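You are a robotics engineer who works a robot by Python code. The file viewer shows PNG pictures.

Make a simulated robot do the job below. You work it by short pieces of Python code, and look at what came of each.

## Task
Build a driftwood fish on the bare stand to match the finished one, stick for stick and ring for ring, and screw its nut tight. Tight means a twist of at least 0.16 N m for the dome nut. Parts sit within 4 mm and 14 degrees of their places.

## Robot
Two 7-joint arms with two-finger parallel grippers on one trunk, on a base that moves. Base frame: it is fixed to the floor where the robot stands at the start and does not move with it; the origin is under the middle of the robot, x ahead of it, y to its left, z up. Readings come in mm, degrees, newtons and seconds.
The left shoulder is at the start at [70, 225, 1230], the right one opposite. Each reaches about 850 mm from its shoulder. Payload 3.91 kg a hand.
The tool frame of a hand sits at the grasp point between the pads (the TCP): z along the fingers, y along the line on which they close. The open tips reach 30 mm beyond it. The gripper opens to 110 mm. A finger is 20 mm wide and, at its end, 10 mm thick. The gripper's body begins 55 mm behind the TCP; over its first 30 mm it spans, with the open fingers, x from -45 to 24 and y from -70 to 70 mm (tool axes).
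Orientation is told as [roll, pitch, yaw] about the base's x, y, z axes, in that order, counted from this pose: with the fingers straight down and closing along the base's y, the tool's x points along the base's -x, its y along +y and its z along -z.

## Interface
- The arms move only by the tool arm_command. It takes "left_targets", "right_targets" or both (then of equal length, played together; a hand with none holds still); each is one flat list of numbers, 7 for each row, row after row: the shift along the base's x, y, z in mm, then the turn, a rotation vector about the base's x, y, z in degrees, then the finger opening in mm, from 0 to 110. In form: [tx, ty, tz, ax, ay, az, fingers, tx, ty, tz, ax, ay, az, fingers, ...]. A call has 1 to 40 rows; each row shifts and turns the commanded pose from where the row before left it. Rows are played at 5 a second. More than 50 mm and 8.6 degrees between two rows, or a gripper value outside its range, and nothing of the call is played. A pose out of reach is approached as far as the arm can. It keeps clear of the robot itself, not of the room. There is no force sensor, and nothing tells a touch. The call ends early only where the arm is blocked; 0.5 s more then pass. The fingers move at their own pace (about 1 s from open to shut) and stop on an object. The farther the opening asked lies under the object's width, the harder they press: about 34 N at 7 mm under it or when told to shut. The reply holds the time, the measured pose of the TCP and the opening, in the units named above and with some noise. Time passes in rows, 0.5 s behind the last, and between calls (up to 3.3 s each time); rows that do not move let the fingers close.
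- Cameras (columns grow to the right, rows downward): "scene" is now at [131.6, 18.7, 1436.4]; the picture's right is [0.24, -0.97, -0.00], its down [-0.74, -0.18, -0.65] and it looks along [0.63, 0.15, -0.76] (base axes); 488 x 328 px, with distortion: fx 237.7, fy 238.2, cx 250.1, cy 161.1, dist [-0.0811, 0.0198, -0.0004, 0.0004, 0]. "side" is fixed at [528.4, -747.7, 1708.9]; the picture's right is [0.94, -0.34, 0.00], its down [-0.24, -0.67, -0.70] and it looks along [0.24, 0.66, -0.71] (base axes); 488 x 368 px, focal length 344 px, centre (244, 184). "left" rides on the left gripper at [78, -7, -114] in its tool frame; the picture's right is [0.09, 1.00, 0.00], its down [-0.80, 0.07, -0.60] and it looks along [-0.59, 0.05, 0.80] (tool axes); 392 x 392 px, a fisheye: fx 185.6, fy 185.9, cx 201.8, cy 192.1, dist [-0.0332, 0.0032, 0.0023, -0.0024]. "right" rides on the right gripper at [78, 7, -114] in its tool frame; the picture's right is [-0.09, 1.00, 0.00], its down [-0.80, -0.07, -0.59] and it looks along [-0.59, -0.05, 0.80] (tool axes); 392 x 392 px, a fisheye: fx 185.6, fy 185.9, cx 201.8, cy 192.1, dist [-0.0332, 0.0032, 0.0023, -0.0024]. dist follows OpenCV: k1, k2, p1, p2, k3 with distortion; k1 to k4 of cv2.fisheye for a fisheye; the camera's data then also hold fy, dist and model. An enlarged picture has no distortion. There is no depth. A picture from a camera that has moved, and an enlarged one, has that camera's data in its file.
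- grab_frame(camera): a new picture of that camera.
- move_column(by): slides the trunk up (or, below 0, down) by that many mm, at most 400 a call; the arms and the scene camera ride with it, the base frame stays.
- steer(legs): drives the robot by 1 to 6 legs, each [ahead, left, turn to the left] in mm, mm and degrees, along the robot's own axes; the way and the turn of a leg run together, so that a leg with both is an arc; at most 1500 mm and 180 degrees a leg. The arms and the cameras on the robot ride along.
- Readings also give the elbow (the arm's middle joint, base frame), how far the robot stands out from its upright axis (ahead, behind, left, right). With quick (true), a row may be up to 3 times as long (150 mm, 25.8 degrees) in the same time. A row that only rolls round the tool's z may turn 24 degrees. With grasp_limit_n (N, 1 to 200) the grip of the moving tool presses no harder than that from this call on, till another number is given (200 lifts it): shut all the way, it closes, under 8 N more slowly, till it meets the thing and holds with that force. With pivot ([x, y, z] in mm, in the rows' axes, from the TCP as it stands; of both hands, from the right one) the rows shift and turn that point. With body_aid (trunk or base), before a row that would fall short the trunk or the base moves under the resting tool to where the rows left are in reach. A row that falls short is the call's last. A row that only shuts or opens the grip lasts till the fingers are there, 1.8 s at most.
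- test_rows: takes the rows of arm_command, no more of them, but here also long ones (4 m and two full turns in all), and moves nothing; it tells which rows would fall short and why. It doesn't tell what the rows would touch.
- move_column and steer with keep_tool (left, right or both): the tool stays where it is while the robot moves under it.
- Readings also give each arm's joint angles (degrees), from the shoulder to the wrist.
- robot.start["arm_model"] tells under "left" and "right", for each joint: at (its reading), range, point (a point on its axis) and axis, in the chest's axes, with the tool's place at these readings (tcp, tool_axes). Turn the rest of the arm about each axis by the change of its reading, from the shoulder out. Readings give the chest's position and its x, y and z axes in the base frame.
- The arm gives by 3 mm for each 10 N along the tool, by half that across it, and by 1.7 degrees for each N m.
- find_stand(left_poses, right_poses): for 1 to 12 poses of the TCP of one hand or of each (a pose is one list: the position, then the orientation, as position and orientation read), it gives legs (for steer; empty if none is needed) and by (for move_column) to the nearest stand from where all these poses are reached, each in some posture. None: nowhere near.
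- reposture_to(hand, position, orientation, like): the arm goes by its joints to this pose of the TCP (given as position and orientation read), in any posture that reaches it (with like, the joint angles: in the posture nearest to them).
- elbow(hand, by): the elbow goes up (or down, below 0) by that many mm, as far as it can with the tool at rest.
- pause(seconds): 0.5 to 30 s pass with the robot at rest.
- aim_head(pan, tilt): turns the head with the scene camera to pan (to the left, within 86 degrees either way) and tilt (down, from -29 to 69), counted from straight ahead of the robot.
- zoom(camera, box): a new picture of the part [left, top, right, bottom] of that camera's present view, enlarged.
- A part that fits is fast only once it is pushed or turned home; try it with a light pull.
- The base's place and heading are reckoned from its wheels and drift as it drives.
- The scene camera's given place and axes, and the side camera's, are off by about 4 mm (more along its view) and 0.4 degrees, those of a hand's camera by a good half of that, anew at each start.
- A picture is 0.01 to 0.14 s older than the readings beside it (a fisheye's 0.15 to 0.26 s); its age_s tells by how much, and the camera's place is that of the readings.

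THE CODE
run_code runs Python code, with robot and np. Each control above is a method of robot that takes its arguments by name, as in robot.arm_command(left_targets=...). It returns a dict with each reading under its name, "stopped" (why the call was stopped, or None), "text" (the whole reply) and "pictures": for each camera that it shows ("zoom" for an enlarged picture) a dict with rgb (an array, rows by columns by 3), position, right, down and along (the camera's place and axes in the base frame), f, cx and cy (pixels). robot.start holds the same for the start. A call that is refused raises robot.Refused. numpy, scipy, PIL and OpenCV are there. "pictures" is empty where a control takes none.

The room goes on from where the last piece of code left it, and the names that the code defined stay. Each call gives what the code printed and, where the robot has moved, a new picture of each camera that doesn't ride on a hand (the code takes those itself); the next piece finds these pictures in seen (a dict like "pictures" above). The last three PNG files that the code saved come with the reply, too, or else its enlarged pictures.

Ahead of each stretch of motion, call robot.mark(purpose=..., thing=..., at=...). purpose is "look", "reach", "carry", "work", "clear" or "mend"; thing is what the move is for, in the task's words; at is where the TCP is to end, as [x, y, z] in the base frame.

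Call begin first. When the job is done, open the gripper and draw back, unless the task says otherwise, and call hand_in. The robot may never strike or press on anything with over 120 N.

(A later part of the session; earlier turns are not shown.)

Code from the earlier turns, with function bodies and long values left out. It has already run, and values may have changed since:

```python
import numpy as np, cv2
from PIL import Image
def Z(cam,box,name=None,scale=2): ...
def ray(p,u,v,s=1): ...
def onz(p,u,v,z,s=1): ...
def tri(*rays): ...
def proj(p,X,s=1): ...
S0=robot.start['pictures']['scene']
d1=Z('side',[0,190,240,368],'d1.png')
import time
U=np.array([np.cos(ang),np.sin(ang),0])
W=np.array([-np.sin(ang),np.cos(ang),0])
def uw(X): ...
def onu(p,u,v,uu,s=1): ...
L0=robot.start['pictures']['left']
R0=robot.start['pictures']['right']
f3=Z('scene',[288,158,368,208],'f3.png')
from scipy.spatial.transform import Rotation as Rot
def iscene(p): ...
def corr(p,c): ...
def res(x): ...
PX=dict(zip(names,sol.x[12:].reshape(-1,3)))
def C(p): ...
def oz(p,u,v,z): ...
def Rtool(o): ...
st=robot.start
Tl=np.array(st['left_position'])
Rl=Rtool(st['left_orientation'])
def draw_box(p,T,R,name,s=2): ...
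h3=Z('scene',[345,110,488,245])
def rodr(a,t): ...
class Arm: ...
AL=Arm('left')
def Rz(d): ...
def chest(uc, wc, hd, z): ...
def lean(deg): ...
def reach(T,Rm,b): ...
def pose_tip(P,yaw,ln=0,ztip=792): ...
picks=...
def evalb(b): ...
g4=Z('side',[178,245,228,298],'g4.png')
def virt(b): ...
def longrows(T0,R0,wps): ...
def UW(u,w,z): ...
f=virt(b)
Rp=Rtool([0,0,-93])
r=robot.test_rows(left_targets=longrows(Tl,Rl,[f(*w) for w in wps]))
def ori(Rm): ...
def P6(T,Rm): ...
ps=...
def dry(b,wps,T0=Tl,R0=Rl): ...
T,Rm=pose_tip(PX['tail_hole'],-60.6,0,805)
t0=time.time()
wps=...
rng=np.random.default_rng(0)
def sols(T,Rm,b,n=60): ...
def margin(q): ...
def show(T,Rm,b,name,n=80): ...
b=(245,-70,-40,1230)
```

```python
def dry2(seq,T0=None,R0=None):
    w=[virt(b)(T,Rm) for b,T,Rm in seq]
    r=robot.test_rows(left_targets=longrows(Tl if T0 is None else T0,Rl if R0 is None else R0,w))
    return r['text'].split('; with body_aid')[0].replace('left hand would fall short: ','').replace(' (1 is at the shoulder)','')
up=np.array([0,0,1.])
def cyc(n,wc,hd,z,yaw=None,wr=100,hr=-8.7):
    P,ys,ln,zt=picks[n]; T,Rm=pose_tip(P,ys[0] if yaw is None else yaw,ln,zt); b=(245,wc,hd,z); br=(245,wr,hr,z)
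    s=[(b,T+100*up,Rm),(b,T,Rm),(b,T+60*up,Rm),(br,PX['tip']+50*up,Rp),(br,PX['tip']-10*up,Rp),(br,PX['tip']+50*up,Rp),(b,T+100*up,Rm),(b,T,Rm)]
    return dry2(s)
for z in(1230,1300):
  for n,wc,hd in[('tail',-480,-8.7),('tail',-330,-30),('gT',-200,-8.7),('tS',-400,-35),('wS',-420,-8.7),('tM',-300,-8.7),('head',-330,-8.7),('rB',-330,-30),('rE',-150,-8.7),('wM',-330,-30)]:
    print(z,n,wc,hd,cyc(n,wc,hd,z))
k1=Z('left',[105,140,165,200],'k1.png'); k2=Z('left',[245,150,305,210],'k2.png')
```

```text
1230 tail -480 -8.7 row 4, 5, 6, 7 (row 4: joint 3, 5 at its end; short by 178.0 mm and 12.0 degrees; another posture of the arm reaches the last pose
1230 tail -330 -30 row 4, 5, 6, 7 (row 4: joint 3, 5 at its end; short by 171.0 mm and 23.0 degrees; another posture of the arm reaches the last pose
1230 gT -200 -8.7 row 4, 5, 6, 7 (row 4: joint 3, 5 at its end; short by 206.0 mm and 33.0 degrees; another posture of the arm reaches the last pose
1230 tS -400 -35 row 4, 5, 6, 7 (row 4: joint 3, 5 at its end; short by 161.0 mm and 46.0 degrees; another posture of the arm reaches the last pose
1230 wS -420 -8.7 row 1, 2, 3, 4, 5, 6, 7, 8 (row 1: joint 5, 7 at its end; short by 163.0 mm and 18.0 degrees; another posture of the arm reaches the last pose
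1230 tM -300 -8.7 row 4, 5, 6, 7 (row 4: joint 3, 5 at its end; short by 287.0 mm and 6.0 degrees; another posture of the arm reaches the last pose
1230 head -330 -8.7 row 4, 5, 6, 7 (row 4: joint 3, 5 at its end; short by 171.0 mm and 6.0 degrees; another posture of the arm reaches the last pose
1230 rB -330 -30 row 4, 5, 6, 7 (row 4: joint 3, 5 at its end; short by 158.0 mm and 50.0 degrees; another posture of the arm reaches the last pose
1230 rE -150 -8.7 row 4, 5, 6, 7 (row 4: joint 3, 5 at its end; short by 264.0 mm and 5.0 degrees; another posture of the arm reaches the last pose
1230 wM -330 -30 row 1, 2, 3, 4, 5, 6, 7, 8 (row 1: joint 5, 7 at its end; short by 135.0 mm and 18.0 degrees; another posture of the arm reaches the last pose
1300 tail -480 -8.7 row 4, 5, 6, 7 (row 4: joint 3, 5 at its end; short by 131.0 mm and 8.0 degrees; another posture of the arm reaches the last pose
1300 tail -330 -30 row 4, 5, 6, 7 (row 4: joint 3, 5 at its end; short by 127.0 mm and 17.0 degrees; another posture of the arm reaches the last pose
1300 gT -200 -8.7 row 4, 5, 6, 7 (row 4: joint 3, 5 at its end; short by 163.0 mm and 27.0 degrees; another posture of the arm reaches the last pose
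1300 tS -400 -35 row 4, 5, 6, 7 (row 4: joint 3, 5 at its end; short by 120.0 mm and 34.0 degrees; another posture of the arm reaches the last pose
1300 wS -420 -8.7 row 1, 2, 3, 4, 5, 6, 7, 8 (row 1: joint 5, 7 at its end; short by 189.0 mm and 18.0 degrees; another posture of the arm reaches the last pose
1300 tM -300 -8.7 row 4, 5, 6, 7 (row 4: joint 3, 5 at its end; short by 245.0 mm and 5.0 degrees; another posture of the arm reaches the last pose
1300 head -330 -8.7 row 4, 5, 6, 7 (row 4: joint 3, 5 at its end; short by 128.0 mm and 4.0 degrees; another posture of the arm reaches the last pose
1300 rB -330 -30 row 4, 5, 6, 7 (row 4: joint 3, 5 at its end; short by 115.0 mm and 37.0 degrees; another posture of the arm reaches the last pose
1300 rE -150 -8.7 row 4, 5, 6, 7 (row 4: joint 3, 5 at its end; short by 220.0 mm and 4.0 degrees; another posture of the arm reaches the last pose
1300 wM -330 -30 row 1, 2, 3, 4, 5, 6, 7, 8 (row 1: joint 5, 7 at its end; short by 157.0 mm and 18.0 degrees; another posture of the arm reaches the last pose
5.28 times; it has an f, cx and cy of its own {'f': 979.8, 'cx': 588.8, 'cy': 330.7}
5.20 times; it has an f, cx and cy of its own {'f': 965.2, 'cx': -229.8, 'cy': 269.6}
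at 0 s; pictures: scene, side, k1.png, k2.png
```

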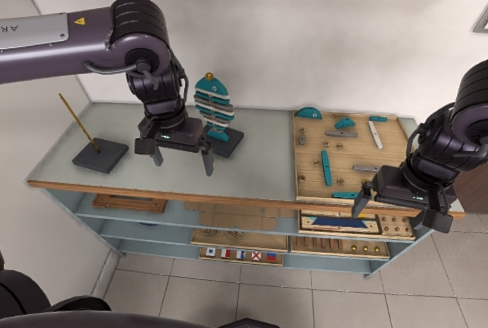

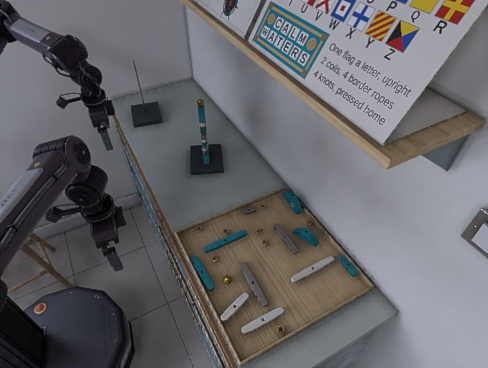

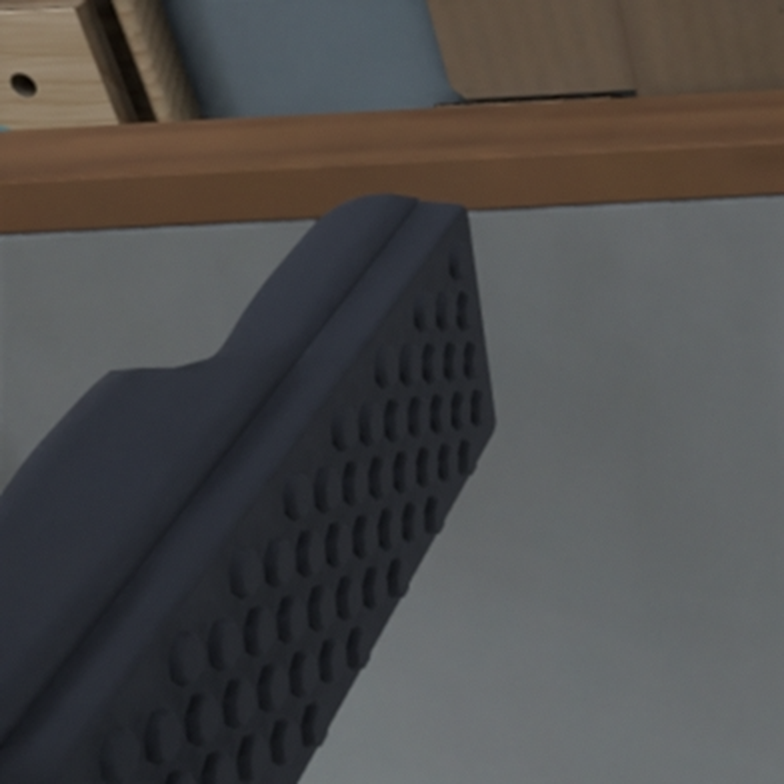

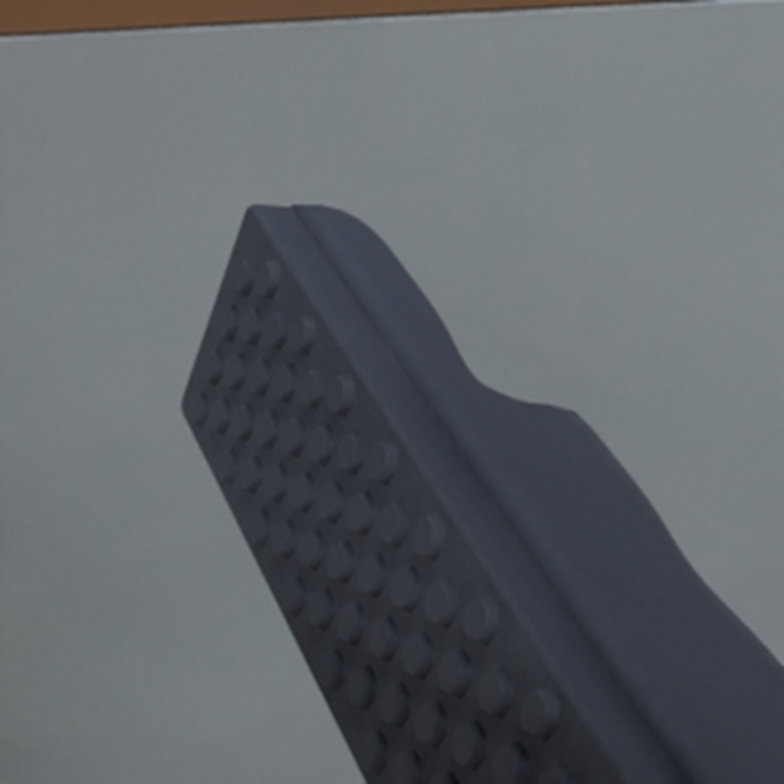

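```python
def track(wps,b,q,step=25,verbose=True):
    c,R=chest(*b); worst=0; out=[]
    T0,R0=wps[0]
    q,e=AL.ik(R.T@(T0-c),R.T@R0,q,it=90,null=0.2)
    for T,Rm in wps:
        n=max(1,int(np.linalg.norm(T-T0)/step)); rv=Rot.from_matrix(Rm@R0.T).as_rotvec(); we=0; mm=99
        for k in range(1,n+1):
            q,e=AL.ik(R.T@(T0+(T-T0)*k/n-c),R.T@Rot.from_rotvec(rv*k/n).as_matrix()@R0,q,it=24,null=0.1); we=max(we,e); mm=min(mm,margin(q))
        if verbose: print('  ',uw(T).round(),q.round().astype(int).tolist(),'err',round(we),'marg',round(mm),'elb',uw(c+R@AL.fk(q)[2][3]).round())
        worst=max(worst,we); T0,R0=T,Rm
    return worst
qD=[30,5,0,70,0,-80,0]
for b in[(245,-60,-40,1330),(245,-60,-40,1380),(245,-90,-30,1350)]:
    print(b)
    T,Rm=pose_tip(PX['tail_hole'],-60.6,0,805)
    track([(T+80*up,Rm),(T,Rm),(T+60*up,Rm),(UW(690,-60,900),Rp),(UW(640,100,900),Rp),(UW(650,300,950),Rp),(UW(660,470,1110),Rp),(PX['tip']+50*up,Rp),(PX['tip']-10*up,Rp)],b,qD)
def evalD(b):
    c,R=chest(*b); bad={}
    for n,(P,ys,ln,zt) in picks.items():
        T,Rm=pose_tip(P,ys[0],ln,zt); e=min(AL.ik(R.T@(T-c),R.T@Rm,sd)[1] for sd in(qD,[30,5,0,70,0,-80,90]))
        if e>1: bad[n]=round(e)
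    for n,dz in(('rod hi',50),('rod lo',-10)):
        e=AL.ik(R.T@(PX['tip']+dz*up-c),R.T@Rp,[-20,55,80,60,0,-100,0])[1]
        if e>1: bad[n]=round(e)
    return bad
for hd,wc in[(-30,-100),(-40,-80),(-40,-60),(-50,-70),(-50,-50),(-60,-40)]:
    for z in(1230,1280,1330): print(hd,wc,z,evalD((245,wc,hd,z)))
```

```text
(245, -60, -40, 1330)
   [ 905. -326.  915.] [54, 2, -1, 29, -20, -82, -11] err 0 marg 25 elb [ 646.  -90. 1170.]
   [ 905. -326.  835.] [64, 0, 0, 5, 0, -61, -29] err 109 marg 3 elb [ 657. -117. 1220.]
   [ 905. -326.  895.] [54, 0, 0, 25, -1, -79, -28] err 4 marg 5 elb [ 638. -100. 1170.]
   [690. -60. 900.] [-19, -6, 14, 120, -5, -101, -72] err 0 marg 12 elb [ 368.   93. 1041.]
   [640. 100. 900.] [-31, -19, 33, 131, 27, -96, -125] err 0 marg 4 elb [ 287.   84. 1075.]
   [650. 300. 950.] [-4, -9, 85, 120, 8, -111, -154] err 0 marg 4 elb [ 412.   52. 1032.]
   [ 660.  470. 1110.] [-7, 19, 101, 103, 8, -112, -168] err 120 marg 3 elb [ 490.  179. 1056.]
   [ 663.  608. 1114.] [-24, 51, 120, 59, -1, -112, -169] err 108 marg 3 elb [ 540.  302. 1173.]
   [ 663.  608. 1054.] [-18, 47, 121, 59, -16, -109, -157] err 1 marg 3 elb [ 538.  286. 1150.]
(245, -60, -40, 1380)
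   [ 905. -326.  915.] [61, 0, 0, 7, 0, -68, -29] err 4 marg 5 elb [ 653. -113. 1256.]
   [ 905. -326.  835.] [56, 0, 0, 5, 0, -60, -29] err 145 marg 3 elb [ 643. -105. 1232.]
   [ 905. -326.  895.] [67, 0, 0, 5, 0, -61, -29] err 150 marg 3 elb [ 661. -119. 1282.]
   [690. -60. 900.] [-14, -11, 26, 110, -47, -94, -43] err 0 marg 11 elb [ 371.   62. 1089.]
   [640. 100. 900.] [-27, -20, 32, 122, 41, -88, -140] err 0 marg 3 elb [ 297.   66. 1118.]
   [650. 300. 950.] [-1, -12, 89, 114, 1, -102, -151] err 0 marg 3 elb [ 415.   33. 1083.]
   [ 660.  470. 1110.] [-7, 19, 100, 100, 8, -112, -168] err 75 marg 3 elb [ 490.  175. 1105.]
   [ 663.  608. 1114.] [-19, 47, 121, 60, -15, -110, -158] err 64 marg 3 elb [ 539.  287. 1203.]
   [ 663.  608. 1054.] [-19, 45, 124, 52, -31, -102, -145] err 0 marg 9 elb [ 531.  285. 1196.]
(245, -90, -30, 1350)
   [ 905. -326.  915.] [70, -9, -3, 5, 0, -66, -30] err 125 marg 3 elb [ 644. -116. 1271.]
   [ 905. -326.  835.] [59, -8, -5, 5, 0, -63, -30] err 49 marg 3 elb [ 627. -103. 1216.]
   [ 905. -326.  895.] [66, -8, -4, 5, 0, -67, -30] err 55 marg 3 elb [ 639. -112. 1248.]
   [690. -60. 900.] [-12, -10, 17, 112, -36, -100, -55] err 0 marg 11 elb [ 360.   48. 1056.]
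   [640. 100. 900.] [-25, -20, 36, 125, -4, -94, -108] err 0 marg 3 elb [ 285.   41. 1083.]
   [650. 300. 950.] [0, -8, 78, 115, -7, -108, -143] err 0 marg 3 elb [ 413.   44. 1051.]
   [ 660.  470. 1110.] [-2, 22, 87, 99, 7, -112, -165] err 97 marg 3 elb [ 479.  186. 1081.]
   [ 663.  608. 1114.] [-7, 53, 100, 59, -3, -112, -165] err 85 marg 3 elb [ 524.  297. 1188.]
   [ 663.  608. 1054.] [-6, 51, 106, 53, -27, -105, -146] err 0 marg 6 elb [ 521.  291. 1177.]
-30 -100 1230 {'tS': 102, 'wL': 37, 'wM': 69, 'rG': 167, 'rod hi': 120, 'rod lo': 23}
-30 -100 1280 {'tail': 66, 'tS': 121, 'wL': 55, 'wM': 74, 'rG': 108, 'rod hi': 27}
-30 -100 1330 {'tail': 32, 'tS': 142, 'wL': 78, 'wM': 57, 'rB': 23, 'rG': 108, 'rod hi': 4}
-40 -80 1230 {'tS': 74, 'wL': 45, 'rG': 39, 'rod hi': 128, 'rod lo': 21}
-40 -80 1280 {'tS': 93, 'wL': 28, 'rG': 58, 'rod hi': 24}
-40 -80 1330 {'tail': 9, 'tS': 115, 'wL': 52, 'wM': 5, 'rG': 91, 'rod hi': 2}
-40 -60 1230 {'tS': 90, 'wL': 24, 'rG': 65, 'rod hi': 181, 'rod lo': 46}
-40 -60 1280 {'tS': 109, 'wL': 44, 'wM': 8, 'rG': 85, 'rod hi': 50, 'rod lo': 15}
-40 -60 1330 {'tail': 19, 'tS': 131, 'wL': 67, 'wM': 45, 'rB': 18, 'rG': 109, 'rod hi': 21}
-50 -70 1230 {'tS': 40, 'rod hi': 60, 'rod lo': 15}
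-50 -70 1280 {'tS': 60, 'rod hi': 21}
-50 -70 1330 {'tS': 83, 'wL': 50, 'rG': 138}
-50 -50 1230 {'tS': 56, 'rod hi': 67, 'rod lo': 34}
-50 -50 1280 {'tS': 76, 'wL': 116, 'rG': 114, 'rod hi': 38}
-50 -50 1330 {'tS': 99, 'wL': 35, 'rG': 37, 'rod hi': 2}
-60 -40 1230 {'tS': 25, 'rod hi': 97, 'rod lo': 63}
-60 -40 1280 {'tS': 45, 'rod hi': 68, 'rod lo': 48}
-60 -40 1330 {'tS': 69, 'wL': 10, 'rG': 6, 'rod hi': 51, 'rod lo': 37}
at 0 s; pictures: none, as the robot has not moved
```

```python
def dry3(seq,lead=[]):
    w=lead+[virt(b)(T,Rm) for b,T,Rm in seq]
    r=robot.test_rows(left_targets=longrows(Tl,Rl,w))
    return r['text'].split('; with body_aid')[0].split('; another')[0].replace('left hand would fall short: ','').replace(' (1 is at the shoulder)','')
def cyc(n,wc,hd,z,yaw=None,wr=100,hr=-8.7,lead=[]):
    P,ys,ln,zt=picks[n]; T,Rm=pose_tip(P,ys[0] if yaw is None else yaw,ln,zt); b=(245,wc,hd,z); br=(245,wr,hr,z)
    s=[(b,T+100*up,Rm),(b,T,Rm),(b,T+60*up,Rm),(br,PX['tip']+50*up,Rp),(br,PX['tip']-10*up,Rp),(br,PX['tip']+50*up,Rp),(b,T+100*up,Rm),(b,T,Rm)]
    return dry3(s,lead)
leadD=[(np.array([600,240,1000.]),Rot.from_euler('y',-80,degrees=True).as_matrix()@Rtool([0,0,-60])),(np.array([520,240,800.]),Rtool([0,0,-60]))]
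print('D')
for z in(1330,1400):
  for n,wc,hd in[('tail',-380,-30),('gT',-250,-8.7),('tS',-480,-40),('tM',-400,-8.7),('head',-300,-20),('rE',-250,-8.7)]:
    print(z,n,wc,hd,cyc(n,wc,hd,z,lead=leadD))
print('U')
for z in(1230,1300):
  for hr in(15,30):
    for n,wc,hd in[('tail',-330,-30),('gT',-200,-8.7),('tS',-400,-35),('tM',-300,-8.7),('head',-330,-8.7),('rE',-150,-8.7)]:
        print(z,hr,n,wc,hd,cyc(n,wc,hd,z,wr=150,hr=hr))
```

```text
D
1330 tail -380 -30 row 6, 7, 8, 9 (row 6: joint 3, 5 at its end; short by 100.0 mm and 14.0 degrees
1330 gT -250 -8.7 row 6, 7, 8, 9 (row 6: joint 3, 5 at its end; short by 129.0 mm and 24.0 degrees
1330 tS -480 -40 every row is in reach
1330 tM -400 -8.7 every row is in reach
1330 head -300 -20 row 6, 7, 8, 9 (row 6: joint 3, 5 at its end; short by 99.0 mm and 5.0 degrees
1330 rE -250 -8.7 every row is in reach
1400 tail -380 -30 every row is in reach
1400 gT -250 -8.7 every row is in reach
1400 tS -480 -40 every row is in reach
1400 tM -400 -8.7 every row is in reach
1400 head -300 -20 every row is in reach
1400 rE -250 -8.7 every row is in reach
U
1230 15 tail -330 -30 every row is in reach
1230 15 gT -200 -8.7 every row is in reach
1230 15 tS -400 -35 every row is in reach
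1230 15 tM -300 -8.7 every row is in reach
1230 15 head -330 -8.7 every row is in reach
1230 15 rE -150 -8.7 every row is in reach
1230 30 tail -330 -30 every row is in reach
1230 30 gT -200 -8.7 every row is in reach
1230 30 tS -400 -35 every row is in reach
1230 30 tM -300 -8.7 every row is in reach
1230 30 head -330 -8.7 every row is in reach
1230 30 rE -150 -8.7 every row is in reach
1300 15 tail -330 -30 every row is in reach
1300 15 gT -200 -8.7 every row is in reach
1300 15 tS -400 -35 every row is in reach
1300 15 tM -300 -8.7 every row is in reach
1300 15 head -330 -8.7 every row is in reach
1300 15 rE -150 -8.7 every row is in reach
1300 30 tail -330 -30 every row is in reach
1300 30 gT -200 -8.7 every row is in reach
1300 30 tS -400 -35 every row is in reach
1300 30 tM -300 -8.7 every row is in reach
1300 30 head -330 -8.7 every row is in reach
1300 30 rE -150 -8.7 every row is in reach
at 0 s; pictures: scene, side
```

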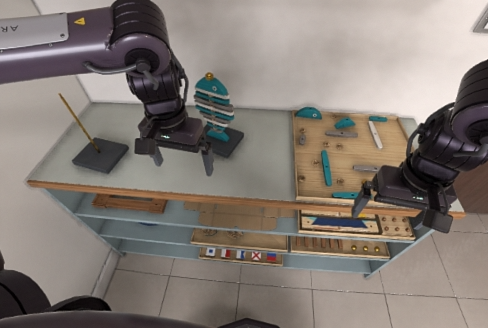

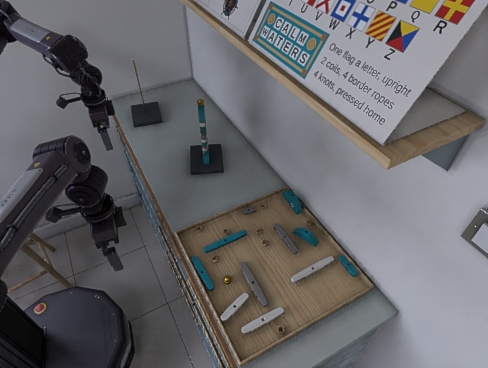

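```python
print('brown foot',uw(oz(h3,730,492,0)),uw(oz(h3,975,513,0)))
for q in [(170,412),(130,412),(125,408),(90,415),(48,255),(20,262),(300,258)]:
    print(q,uw(onz(R0,*q,0,2)))
print('counter front (side)',[uw(oz(g4,*q,785)) for q in[(76,0),(415,735),(145,0),(505,735)]])
print('counter front (scene)',[uw(oz(f3,*q,785)) for q in[(0,533),(0,570),(0,620)]])
print('cabinet feet',uw(onz(C(S0),118,254,0)),uw(onz(C(S0),368,276,0)),uw(oz(d1,578,75,0)))
for hr,wr,ur in[(10,130,215),(5,130,215),(0,130,215),(-5,130,215)]:
  for z in(1230,1300):
    b=(ur,wr,hr,z); c,R=chest(*b)
    carry=(c*[1,1,0]+R@np.array([363,227,1100.]),R@Rtool([0,0,-100]))
    print(b,dry3([(b,)+carry,(b,PX['tip']+55*up,Rp),(b,PX['tip']-15*up,Rp),(b,PX['tip']+55*up,Rp),(b,)+carry]))
im=Image.fromarray(R0['rgb']).crop((0,90,170,330)).resize((680,960),Image.LANCZOS); im.save('r.png')
```

```text
brown foot [  998.  -1383.9     0. ] [  991.8 -1716.      0. ]
(170, 412) [ 1004.1 -1575.5     0. ]
(130, 412) [  945.7 -1871.3     0. ]
(125, 408) [  914.3 -1889.8     0. ]
(90, 415) [  891.9 -2273.      0. ]
(48, 255) [    3.9 -1850.8     0. ]
(20, 262) [ -102. -2147.     0.]
(300, 258) [ 534.4 -640.5    0. ]
counter front (side) [array([ 516.6, -144. ,  785. ]), array([ 514.1, -349.2,  785. ]), array([ 530.7, -151.7,  785. ]), array([ 530.4, -358.1,  785. ])]
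counter front (scene) [array([530.5, -84.1, 785. ]), array([519.2, -83.9, 785. ]), array([504.4, -83.6, 785. ])]
cabinet feet [541.6 855.3  -0. ] [ 541.2 -639.3    0. ] [536.8 823.8   0. ]
(215, 130, 10, 1230) every row is in reach
(215, 130, 10, 1300) every row is in reach
(215, 130, 5, 1230) row 2, 4, 5 (row 2: joint 3, 5 at its end; short by 79.0 mm and 2.0 degrees
(215, 130, 5, 1300) every row is in reach
(215, 130, 0, 1230) row 2, 3, 4, 5 (row 2: joint 3, 5 at its end; short by 156.0 mm and 1.0 degrees
(215, 130, 0, 1300) row 2, 4, 5 (row 2: joint 3, 5 at its end; short by 96.0 mm and 1.0 degrees
(215, 130, -5, 1230) row 2, 3, 4, 5 (row 2: joint 3, 5 at its end; short by 204.0 mm and 2.0 degrees
(215, 130, -5, 1300) row 2, 3, 4, 5 (row 2: joint 3, 5 at its end; short by 172.0 mm and 2.0 degrees
at 0 s; pictures: scene, side, r.png
```

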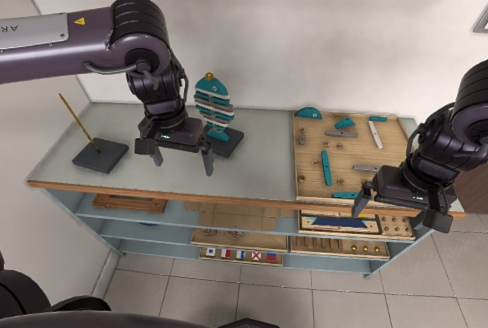

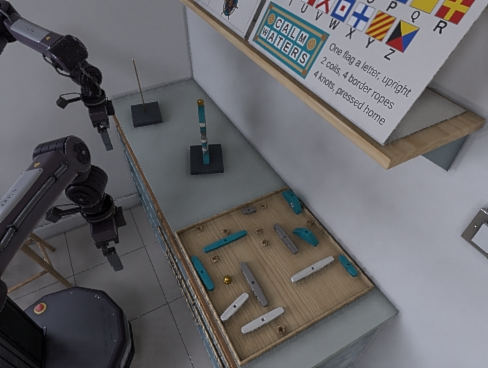

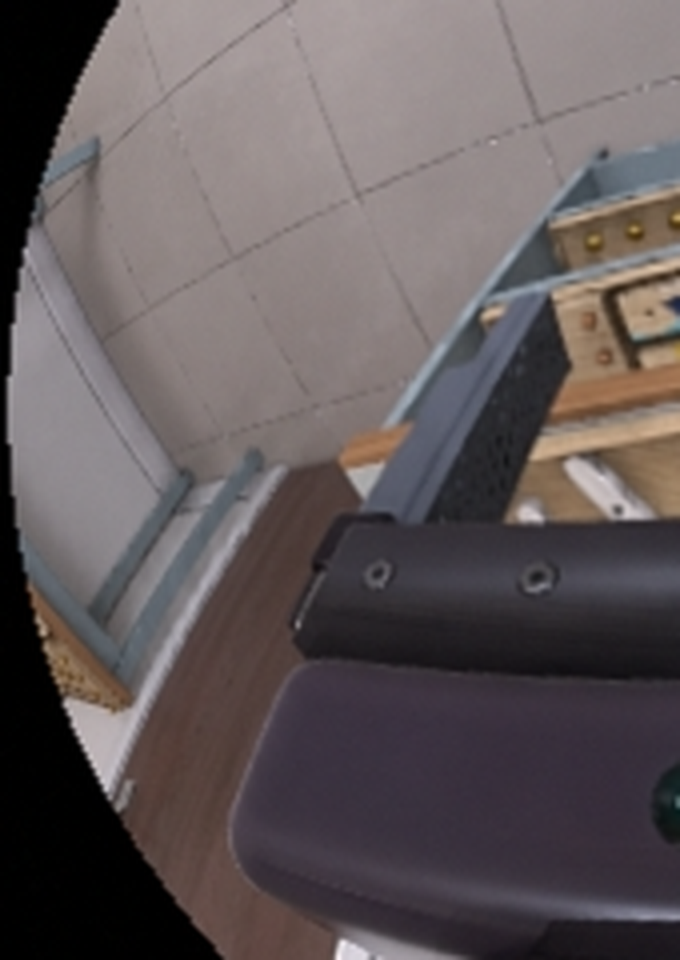

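```python
m=Z('scene',[165,66,275,162]); 
im=np.array(Image.fromarray(m['rgb']).resize((m['rgb'].shape[1]*3,m['rgb'].shape[0]*3),Image.LANCZOS))
ax=np.array([np.cos(np.radians(76.4)),np.sin(np.radians(76.4)),0]); c0=np.array([743.8,295.5,0])
order=['gT','tS','wS','gM','tL','wL','gL','tM','wM']; LEN=dict(gT=51,tS=76,wS=101,gM=127,tL=153,wL=153,gL=153,tM=128,wM=126)
for i,n in enumerate(order):
    z=805+31+12+i*19.3
    for sg in(-1,1):
        q=proj(C(m),c0+sg*ax*LEN[n]/2+[0,0,z],3); cv2.circle(im,tuple(q.round().astype(int)),3,(255,0,0),-1)
Image.fromarray(im[:,250:1200]).save('m.png')
# fingertip check of the left camera
def totool(p,T,R):
    q=dict(p); q['position']=R.T@(np.array(p['position'])-T)
    for k in('right','down','along'): q[k]=R.T@np.array(p[k])
    return q
for p,pts,sy in((k1,[(467,208),(497,425)],-1),(k2,[(250,205),(181,407)],1)):
    t=totool(p,Tl,Rl); print(t['position'])
    for q,x in zip(pts,(10,-10)): print(onz(t,*q,30,2),proj(t,[x,55*sy,30],2),q)
```

```text
3.34 times; it has an f, cx and cy of its own {'f': 794.8, 'cx': 347.4, 'cy': 324.3}
[  77.3   -6.4 -114. ]
[ 10.1 -56.   30. ] [479.5 209.8] (467, 208)
[ -9.4 -55.9  30. ] [508.9 432.6] (497, 425)
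[  77.3   -6.4 -114. ]
[10.2 58.3 30. ] [209.9 203.6] (250, 205)
[-9.6 58.3 30. ] [143.6 407.9] (181, 407)
at 0 s; pictures: m.png
```

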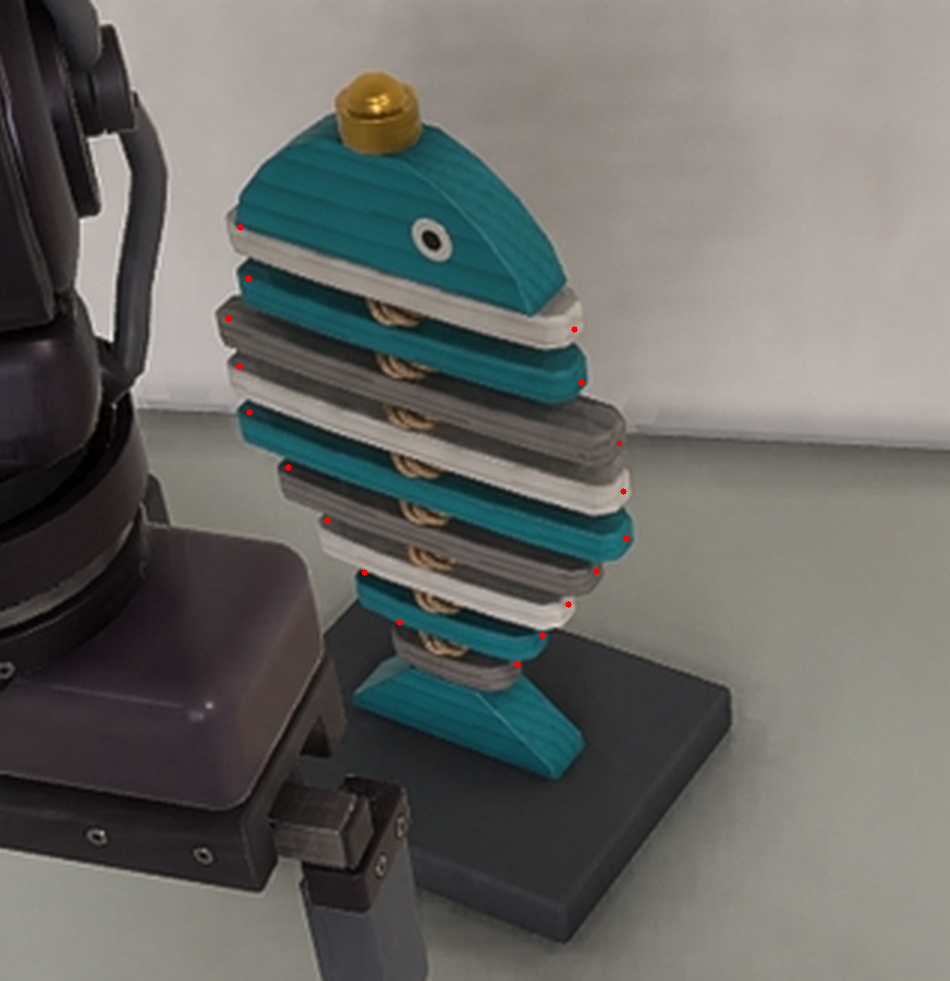

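```python
from scipy.spatial.transform import Slerp
from scipy.ndimage import gaussian_filter1d
state={'r':robot.start}
def keep(r):
    if 'left_position' in r: state['r']=r
    if r.get('stopped'): print('STOPPED',r['stopped'], r['text'])
    return r
g=[robot.grab_frame(camera='left') for i in range(4)]
print(g[0].keys())
for r in g: print(r['pictures']['left']['position'],np.round(r['pictures']['left']['along'],4).tolist(), r.get('left_position'), r.get('left_orientation'))
def path_rows(T0,R0,g0,wps,vmax=45,wmax=8.0,acc=14,blend=25,vend=None):
    # wps: (T,R,grip,[vmax]); corners rounded, eased at both ends
    P=[T0]+[w[0] for w in wps]; Rs=[R0]+[w[1] for w in wps]; G=[g0]+[w[2] for w in wps]; V=[w[3] if len(w)>3 else vmax for w in wps]
    pos=[];rot=[];gr=[];vl=[]
    for i in range(len(wps)):
        rv=Rot.from_matrix(Rs[i+1]@Rs[i].T).as_rotvec()
        n=max(2,int(max(np.linalg.norm(P[i+1]-P[i]),np.degrees(np.linalg.norm(rv))*2)/0.5))
        s=np.arange(n)/n
        pos.append(P[i]+s[:,None]*(P[i+1]-P[i])); rot.append((Rot.from_rotvec(s[:,None]*rv)*Rot.from_matrix(Rs[i])).as_quat()); gr.append(np.full(n,G[i+1])); vl.append(np.full(n,V[i]))
    pos=np.vstack(pos+[P[-1]]); rot=np.vstack(rot+[Rot.from_matrix(Rs[-1]).as_quat()]); gr=np.r_[np.concatenate(gr),G[-1]]; vl=np.r_[np.concatenate(vl),V[-1]]
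    for i in range(1,len(rot)):
        if rot[i]@rot[i-1]<0: rot[i]*=-1
    if blend>0 and len(wps)>1:
        k=min(int(blend*4),len(pos)-1)
        def sm(a):
            e=np.vstack([2*a[0]-a[k:0:-1],a,2*a[-1]-a[-2:-k-2:-1]]); return gaussian_filter1d(e,blend,axis=0,truncate=3.9)[k:-k]
        pos=sm(pos); rot=sm(rot); rot/=np.linalg.norm(rot,axis=1)[:,None]
    RR=Rot.from_quat(rot); dp=np.linalg.norm(np.diff(pos,axis=0),axis=1); da=np.degrees((RR[1:]*RR[:-1].inv()).magnitude())
    ds=np.maximum(np.maximum(dp,da*vmax/wmax),1e-6); s=np.r_[0,np.cumsum(ds)]
    v=vl.astype(float).copy(); v[0]=min(v[0],3); v[-1]=min(v[-1],2)
    for i in range(1,len(v)): v[i]=min(v[i],np.sqrt(v[i-1]**2+2*acc*ds[i-1]))
    for i in range(len(v)-2,-1,-1): v[i]=min(v[i],np.sqrt(v[i+1]**2+2*acc*ds[i]))
    t=np.r_[0,np.cumsum(ds/((v[1:]+v[:-1])/2))]; N=max(1,int(np.ceil(t[-1])))
    idx=np.interp(np.linspace(0,t[-1],N+1),t,np.arange(len(t)))
    pp=np.stack([np.interp(idx,np.arange(len(pos)),pos[:,j]) for j in range(3)],1); rr=Slerp(np.arange(len(pos)),RR)(idx)
    rows=[]
    for i in range(N):
        rows.append(list(pp[i+1]-pp[i])+list(np.degrees((rr[i+1]*rr[i].inv()).as_rotvec()))+[gr[int(idx[i+1]-0.5)]])
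    return np.array(rows)
def flat(rows): return [round(float(x),3) for x in np.array(rows).ravel()]
ROD=(215,130,13); ZC=1300
def station(P,ln=0,zt=792,dmax=590):
    T,Rm=pose_tip(P,0,ln,zt); wr=T-190*Rm[:,2]; best=None
    for hd in range(-50,14,1):
        for wc in range(-520,131,10):
            c,R=chest(220,wc,hd,ZC); d=R.T@(wr-c)-[65,225,0]; az=np.degrees(np.arctan2(d[1],d[0]))
            if np.linalg.norm(d)<=dmax and -22<=az<=5:
                cost=np.hypot(wc-130,7*(hd-13))
                if best is None or cost<best[0]: best=(cost,(220,wc,hd),round(az),round(np.linalg.norm(d)))
    return best[1:] if best else None
STN={}
for n,P,ln in[('tail',PX['tail_hole'],0),('head',PX['head_hole'],15),('tS',PX['tS'],12),('rB',PX['rB'],12)]+[(n,PX[n],0) for n in['gT','wS','gM','tL','wL','gL','tM','wM','rA','rC','rD','rE','rF','rG','rH','nut']]:
    STN[n]=station(P,ln); print(n,STN[n])
```

```text
dict_keys(['stopped', 'text', 'taken', 'pictures'])
[ 343.9  230.9 1166.7] [0.5918, 0.0518, -0.8044] None None
[ 343.9  230.9 1166.7] [0.5918, 0.0518, -0.8044] None None
[ 343.9  230.9 1166.7] [0.5918, 0.0518, -0.8044] None None
[ 343.9  230.9 1166.7] [0.5918, 0.0518, -0.8044] None None
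tail None
head None
tS None
rB None
gT ((220, -50, -20), -13, 590)
wS ((220, -40, -50), -22, 578)
gM ((220, -170, -35), 3, 589)
tL ((220, -60, -27), -22, 518)
wL ((220, -340, -33), 5, 590)
gL ((220, -80, -38), -22, 587)
tM ((220, -30, -49), -22, 469)
wM ((220, -150, -43), -22, 586)
rA ((220, -80, -30), 4, 588)
rC ((220, -130, -25), -14, 589)
rD ((220, -50, -23), -22, 527)
rE ((220, -90, -20), -22, 444)
rF ((220, -50, -38), -22, 489)
rG ((220, -230, -38), -22, 588)
rH ((220, -110, -22), -14, 589)
nut ((220, -10, -46), -22, 556)
at 0 s; pictures: none, as the robot has not moved
```

```python
def carry(b,relyaw=-105,z=1100):
    c,R=chest(*b); return c*[1,1,0]+R@np.array([363,227,z]),R@Rtool([0,0,relyaw])
def cyc4(P,yaw,ln,zt,s,extra=0):
    b=tuple(s)+(ZC,); br=ROD+(ZC,); T,Rm=pose_tip(P+U*extra,yaw,ln,zt)
    return dry3([(b,)+carry(b),(b,T+80*up,Rm),(b,T,Rm),(b,T+60*up,Rm),(b,)+carry(b),(br,PX['tip']+55*up,Rp),(br,PX['tip']-45*up,Rp),(br,PX['tip']+55*up,Rp),(br,)+carry(br)])
for n,P,yaw,ln,zt,ss in[('tail',PX['tail_hole'],-60.6,0,797,[(225,-340,-32),(225,-400,-32),(225,-300,-40)]),('head',PX['head_hole'],-86,15,815,[(225,-200,-32),(225,-260,-32)]),
   ('tS',PX['tS'],4.6,14,792,[(225,-480,-38),(225,-530,-38)]),('rB',PX['rB'],8.7,14,792,[(225,-300,-38),(225,-350,-38)])]:
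    for s in ss:
        T,Rm=pose_tip(P,yaw,ln,zt); c,R=chest(*s,ZC); d=R.T@(T-190*Rm[:,2]-c)-[65,225,0]
        print(n,s,round(np.linalg.norm(d)),round(np.degrees(np.arctan2(d[1],d[0]))),cyc4(P,yaw,ln,zt,s),'|',cyc4(P,yaw,ln,zt,s,25))
```

```text
tail (225, -340, -32) 592 17 every row is in reach | every row is in reach
tail (225, -400, -32) 581 23 every row is in reach | every row is in reach
tail (225, -300, -40) 579 23 every row is in reach | every row is in reach
head (225, -200, -32) 575 17 every row is in reach | every row is in reach
head (225, -260, -32) 564 24 every row is in reach | every row is in reach
tS (225, -480, -38) 580 23 every row is in reach | every row is in reach
tS (225, -530, -38) 571 29 every row is in reach | every row is in reach
rB (225, -300, -38) 578 24 every row is in reach | every row is in reach
rB (225, -350, -38) 570 30 every row is in reach | every row is in reach
at 0 s; pictures: scene, side
```

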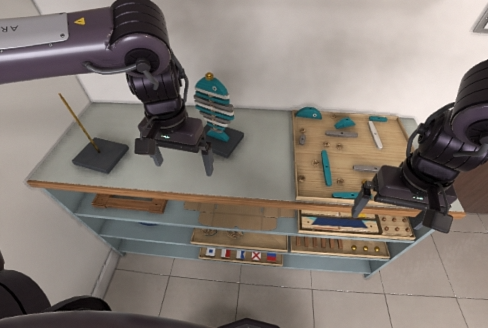

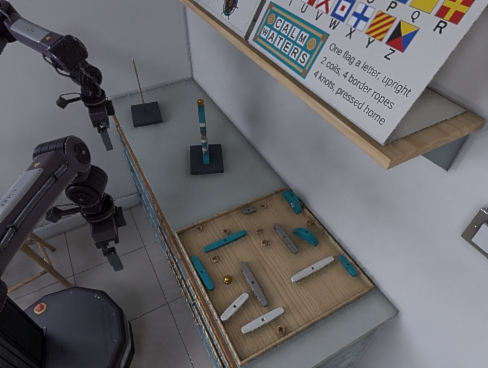

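```python
STN.update(tail=((225,-340,-32),),head=((225,-200,-32),),tS=((225,-480,-38),),rB=((225,-300,-38),))
DR=np.zeros(3)  # odometry = Rz(DR[2]) * world + DR[:2]
def odo(X): return Rz(DR[2])@np.array(X,float)+[DR[0],DR[1],0]
def wld(X): return Rz(DR[2]).T@(np.array(X,float)-[DR[0],DR[1],0])
def base(): return np.array(state['r']['robot x, y, heading'],float)
def legs_to(s,n=1,b0=None):
    b0=base() if b0 is None else b0; tgt=np.r_[odo(UW(s[0],s[1],0))[:2],s[2]+8.7+DR[2]]; L=[]
    for i in range(n):
        a=b0+(tgt-b0)*i/n; d=(tgt-b0)/n; th=np.radians(d[2])
        v=Rz(-(a[2]+d[2]/2))[:2,:2]@d[:2]*(1 if abs(th)<1e-6 else (th/2)/np.sin(th/2))
        L.append([round(float(v[0]),1),round(float(v[1]),1),round(float(d[2]),2)])
    return L
def brief(r):
    print({k:r[k] for k in('t','left_position','left_orientation','left_gripper_width','left_joint angles','robot x, y, heading') if k in r},'elbow uw',uw(wld(r['left_elbow'])).round(),'chest z',r['chest position'][2])
T,Rm=pose_tip(PX['tail_hole'],-60.6,0,797)
robot.mark(purpose='reach',thing='tail',at=[round(float(x)) for x in T])
r=keep(robot.move_column(by=70)); brief(r)
L=legs_to((150,-225,-32)); print(L, odo(UW(150,-225,0)))
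r=keep(robot.steer(legs=L)); brief(r); print(r['text'])
```

```text
{'t': 1.5, 'left_position': [423.4, 238.2, 1120.2], 'left_orientation': [-0.1, 0.1, 0.0], 'left_gripper_width': 110.0, 'left_joint angles': [126.2, 53.9, -116.2, 118.0, -83.8, 19.8, 150.4], 'robot x, y, heading': [-3.2, 1.3, -0.0]} elbow uw [ 295.  416. 1403.] chest z 1299.6
[[223.8, -160.5, -23.3]] [ 182.3 -199.7    0. ]
{'t': 4.1, 'left_position': [660.6, -151.5, 1121.1], 'left_orientation': [0.0, 0.1, -23.4], 'left_gripper_width': 110.0, 'left_joint angles': [126.3, 54.0, -116.2, 118.2, -83.9, 19.9, 150.4], 'robot x, y, heading': [180.7, -204.1, -23.3]} elbow uw [ 585.   38. 1403.] chest z 1299.9
t: 4.1
left_position: [660.6, -151.5, 1121.1]
left_orientation: [0.0, 0.1, -23.4]
left_gripper_width: 110.0
left_joint angles: [126.3, 54.0, -116.2, 118.2, -83.9, 19.9, 150.4]
left_elbow: [572.0, 126.4, 1402.9]
right_position: [468.7, -537.6, 1102.5]
right_orientation: [0.0, 0.2, -23.4]
right_gripper_width: 109.8
right_joint angles: [117.7, 50.2, -107.8, 123.0, -83.8, 16.6, 160.9]
right_elbow: [235.2, -709.0, 1390.1]
trunk travel left (down, up): [-794.0, 146.0]
robot x, y, heading: [180.7, -204.1, -23.3]
stands out: [473.0, 265.0, 532.0, 515.0]
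chest position: [184.1, -203.6, 1299.9]
chest axes: [[0.9175, -0.3978, -0.0042], [0.3978, 0.9175, 0.0003], [0.0037, -0.0019, 1.0]]
head pan, tilt: [13.6, 49.3]
at 4 s; pictures: scene, side
```

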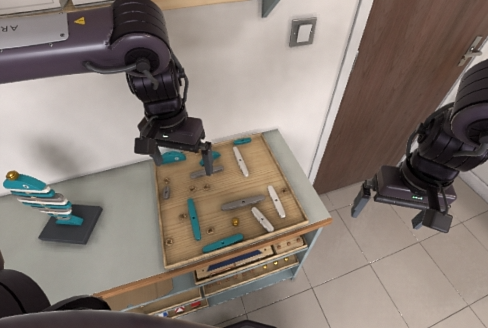

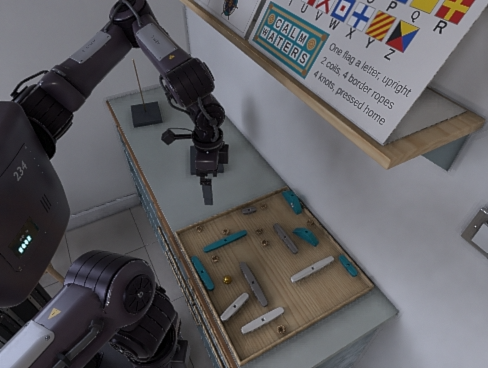

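```python
L=legs_to(STN['tail'][0]); print(L)
r=keep(robot.steer(legs=L)); brief(r)
def rect(p,z,c,half,res,yaw=0):
    # top view of plane z: picture up = +x turned by yaw, picture left = +y
    n=int(2*half/res); a=(half-(np.arange(n)+.5)*res); A,B=np.meshgrid(a,a,indexing='ij')
    Rm=Rz(yaw); X=np.array([c[0],c[1],z])+A.reshape(-1,1)*Rm[:,0]+B.reshape(-1,1)*Rm[:,1]
    uv=proj(p,X)-0.5
    im=cv2.remap(p['rgb'],uv[:,0].reshape(n,n).astype(np.float32),uv[:,1].reshape(n,n).astype(np.float32),cv2.INTER_CUBIC)
    to=lambda col,row:np.array([c[0],c[1],z])+(half-row*res)*Rm[:,0]+(half-col*res)*Rm[:,1]
    fr=lambda P:np.array([(half-(np.array(P)[:2]-c[:2])@Rm[:2,1])/res,(half-(np.array(P)[:2]-c[:2])@Rm[:2,0])/res])
    return im,to,fr
def zoomat(cam,pts,pad=4,view=None):
    v=robot.grab_frame(camera=cam)['pictures'][cam] if view is None else view
    q=np.atleast_2d(proj(v,pts)); H,Wd=v['rgb'].shape[:2]
    box=[max(0,q[:,0].min()-pad),max(0,q[:,1].min()-pad),min(Wd,q[:,0].max()+pad),min(H,q[:,1].max()+pad)]
    return robot.zoom(camera=cam,box=[int(round(x)) for x in box])['pictures']['zoom']
p=zoomat('scene',[UW(540,-110,790),UW(540,-570,790),UW(970,-110,790),UW(970,-570,790)])
sc1=p
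im,to,fr=rect(p,795,UW(755,-340,0),240,0.5,8.7)
for n in PX:
    if n in('gT','gM','gL','tS','tM','tL','wS','wM','wL') or n[0]=='r':
        q=fr(PX[n]); cv2.drawMarker(im,tuple(q.round().astype(int)),(255,0,0),cv2.MARKER_CROSS,10,1)
Image.fromarray(im).save('t.png')
```

```text
[[124.3, -53.1, 0.0]]
{'t': 6.2, 'left_position': [754.2, -250.9, 1121.2], 'left_orientation': [0.0, 0.1, -23.3], 'left_gripper_width': 110.0, 'left_joint angles': [126.3, 54.0, -116.2, 118.2, -83.9, 19.9, 150.4], 'robot x, y, heading': [271.4, -304.0, -23.5]} elbow uw [ 659.  -74. 1404.] chest z 1298.5
at 6 s; pictures: scene, side, t.png
```

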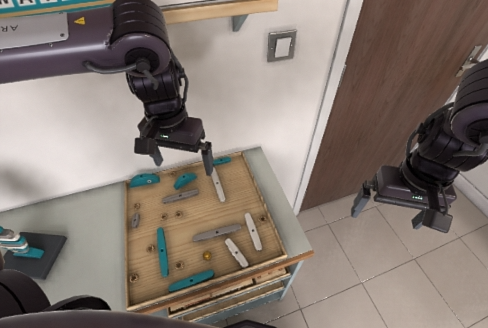

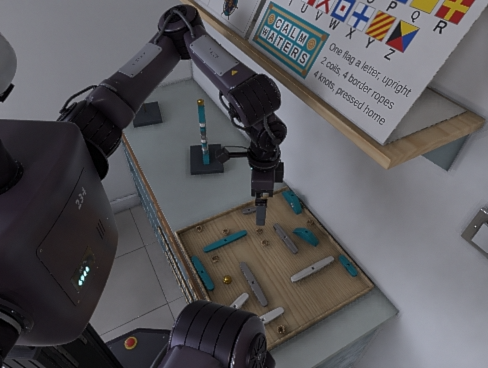

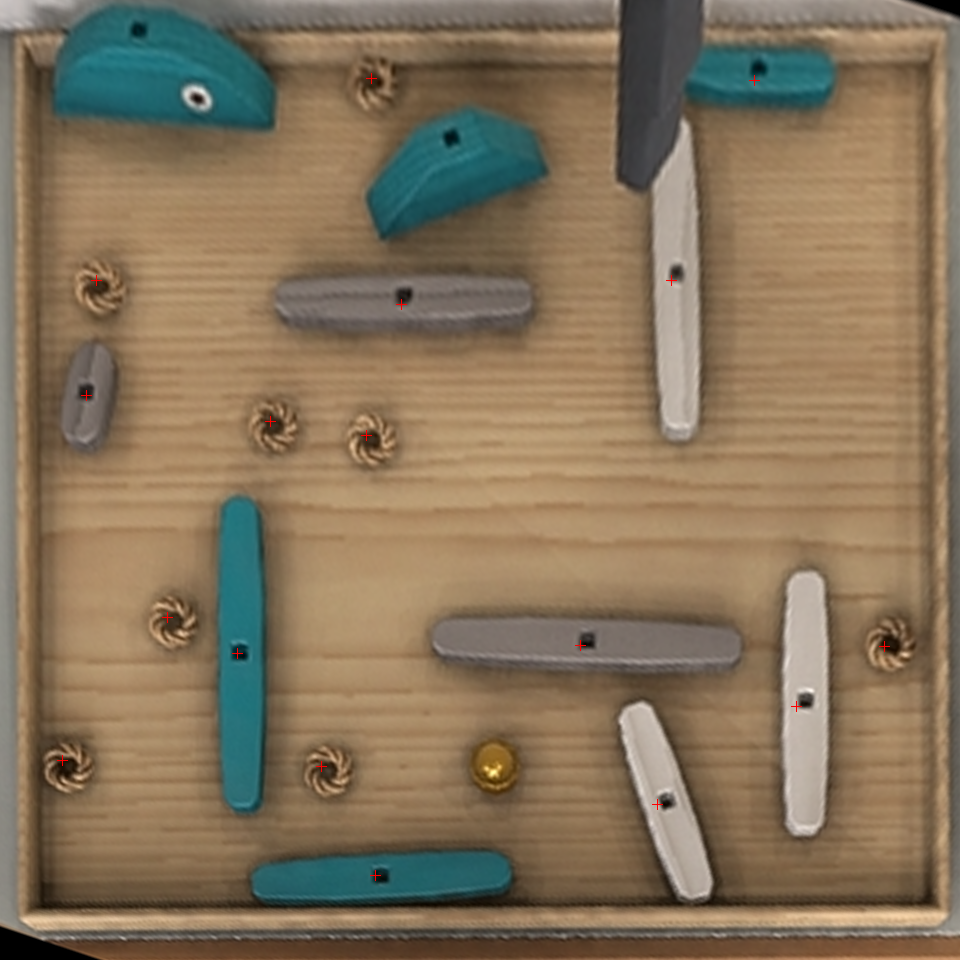

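```python
print('shelf corner',uw(tri(ray(seen['scene'],277,10),ray(C(seen['side']),386,169))[0]))
MOUNTS=[]
def cam_pose(p): return np.array(p['position']),Rot.from_matrix(np.array([p['right'],p['down'],p['along']]).T).as_matrix()
def note_mount(r,p):
    T=np.array(r['left_position']); R=Rtool(r['left_orientation']); c,Rc=cam_pose(p); MOUNTS.append((R.T@(c-T),R.T@Rc))
def mount():
    return np.mean([m[0] for m in MOUNTS],0),Rot.from_matrix(np.array([m[1] for m in MOUNTS])).mean().as_matrix()
note_mount(st,L0)
def view():
    return robot.grab_frame(camera='left')['pictures']['left']
def tool_from(p):
    c,Rc=cam_pose(p); mc,mR=mount(); R=Rc@mR.T; return c-R@mc,R
v0=view(); note_mount(state['r'],v0); print(MOUNTS[0][0],MOUNTS[1][0])
za=zoomat('left',[PX['rC']+[30,-25,0],PX['rH']+[-25,25,0],PX['tL']+[-10,10,0],PX['rD']+[0,25,0]],view=v0)
Image.fromarray(za['rgb']).resize((784,784),Image.LANCZOS).save('za.png')
def move(wps,test=True,grip=None,**kw):
    lim=kw.pop('limit',None)
    T0,R0=tool_from(view()); rows=path_rows(T0,R0,None,wps,**kw)
    if test:
        t=robot.test_rows(left_targets=flat(rows[:40]))['text']
        if 'every row' not in t: print('NOT MOVED',t); raise RuntimeError('reach')
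    for i in range(0,len(rows),40):
        a=dict(left_targets=flat(rows[i:i+40]))
        if lim: a['grasp_limit_n']=lim
        r=keep(robot.arm_command(**a))
        if r.get('stopped'): raise RuntimeError('stopped')
    v=view(); note_mount(r,v); T1,R1=tool_from(v)
    print(len(rows),'rows; off target',np.round(T1-wps[-1][0],1),np.round(np.degrees(Rot.from_matrix(R1@wps[-1][1].T).as_rotvec()),2).tolist()); brief(r)
    return v
T,Rm=pose_tip(PX['tail_hole'],-60.6,0,797)
v1=move([(UW(745,-295,985),Rtool([0,0,-45]),70),(T+70*up,Rm,50)],blend=40)
zb=zoomat('left',[PX['tail_hole']+[dx,dy,-15] for dx in(-50,50) for dy in(-55,55)],view=v1)
Image.fromarray(zb['rgb']).resize((784,784),Image.LANCZOS).save('zb.png')
Image.fromarray(v1['rgb']).resize((784,784),Image.LANCZOS).save('v.png')
```

```text
shelf corner [ 774.5 -588.9 1366.7]
[  77.3   -6.4 -114. ] [  79.2   -7.8 -115.6]
11 rows; off target [-0.9  1.5 -0.5] [0.06, -0.15, 0.35]
{'t': 9.3, 'left_position': [943.0, -184.3, 897.2], 'left_orientation': [0.2, -0.1, -60.2], 'left_gripper_width': 50.0, 'left_joint angles': [90.8, 41.3, -123.2, 62.5, -60.2, 14.7, 78.2], 'robot x, y, heading': [271.4, -304.0, -23.5]} elbow uw [ 703. -153. 1290.] chest z 1298.1
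at 9 s; pictures: scene, side, za.png, zb.png, v.png
```

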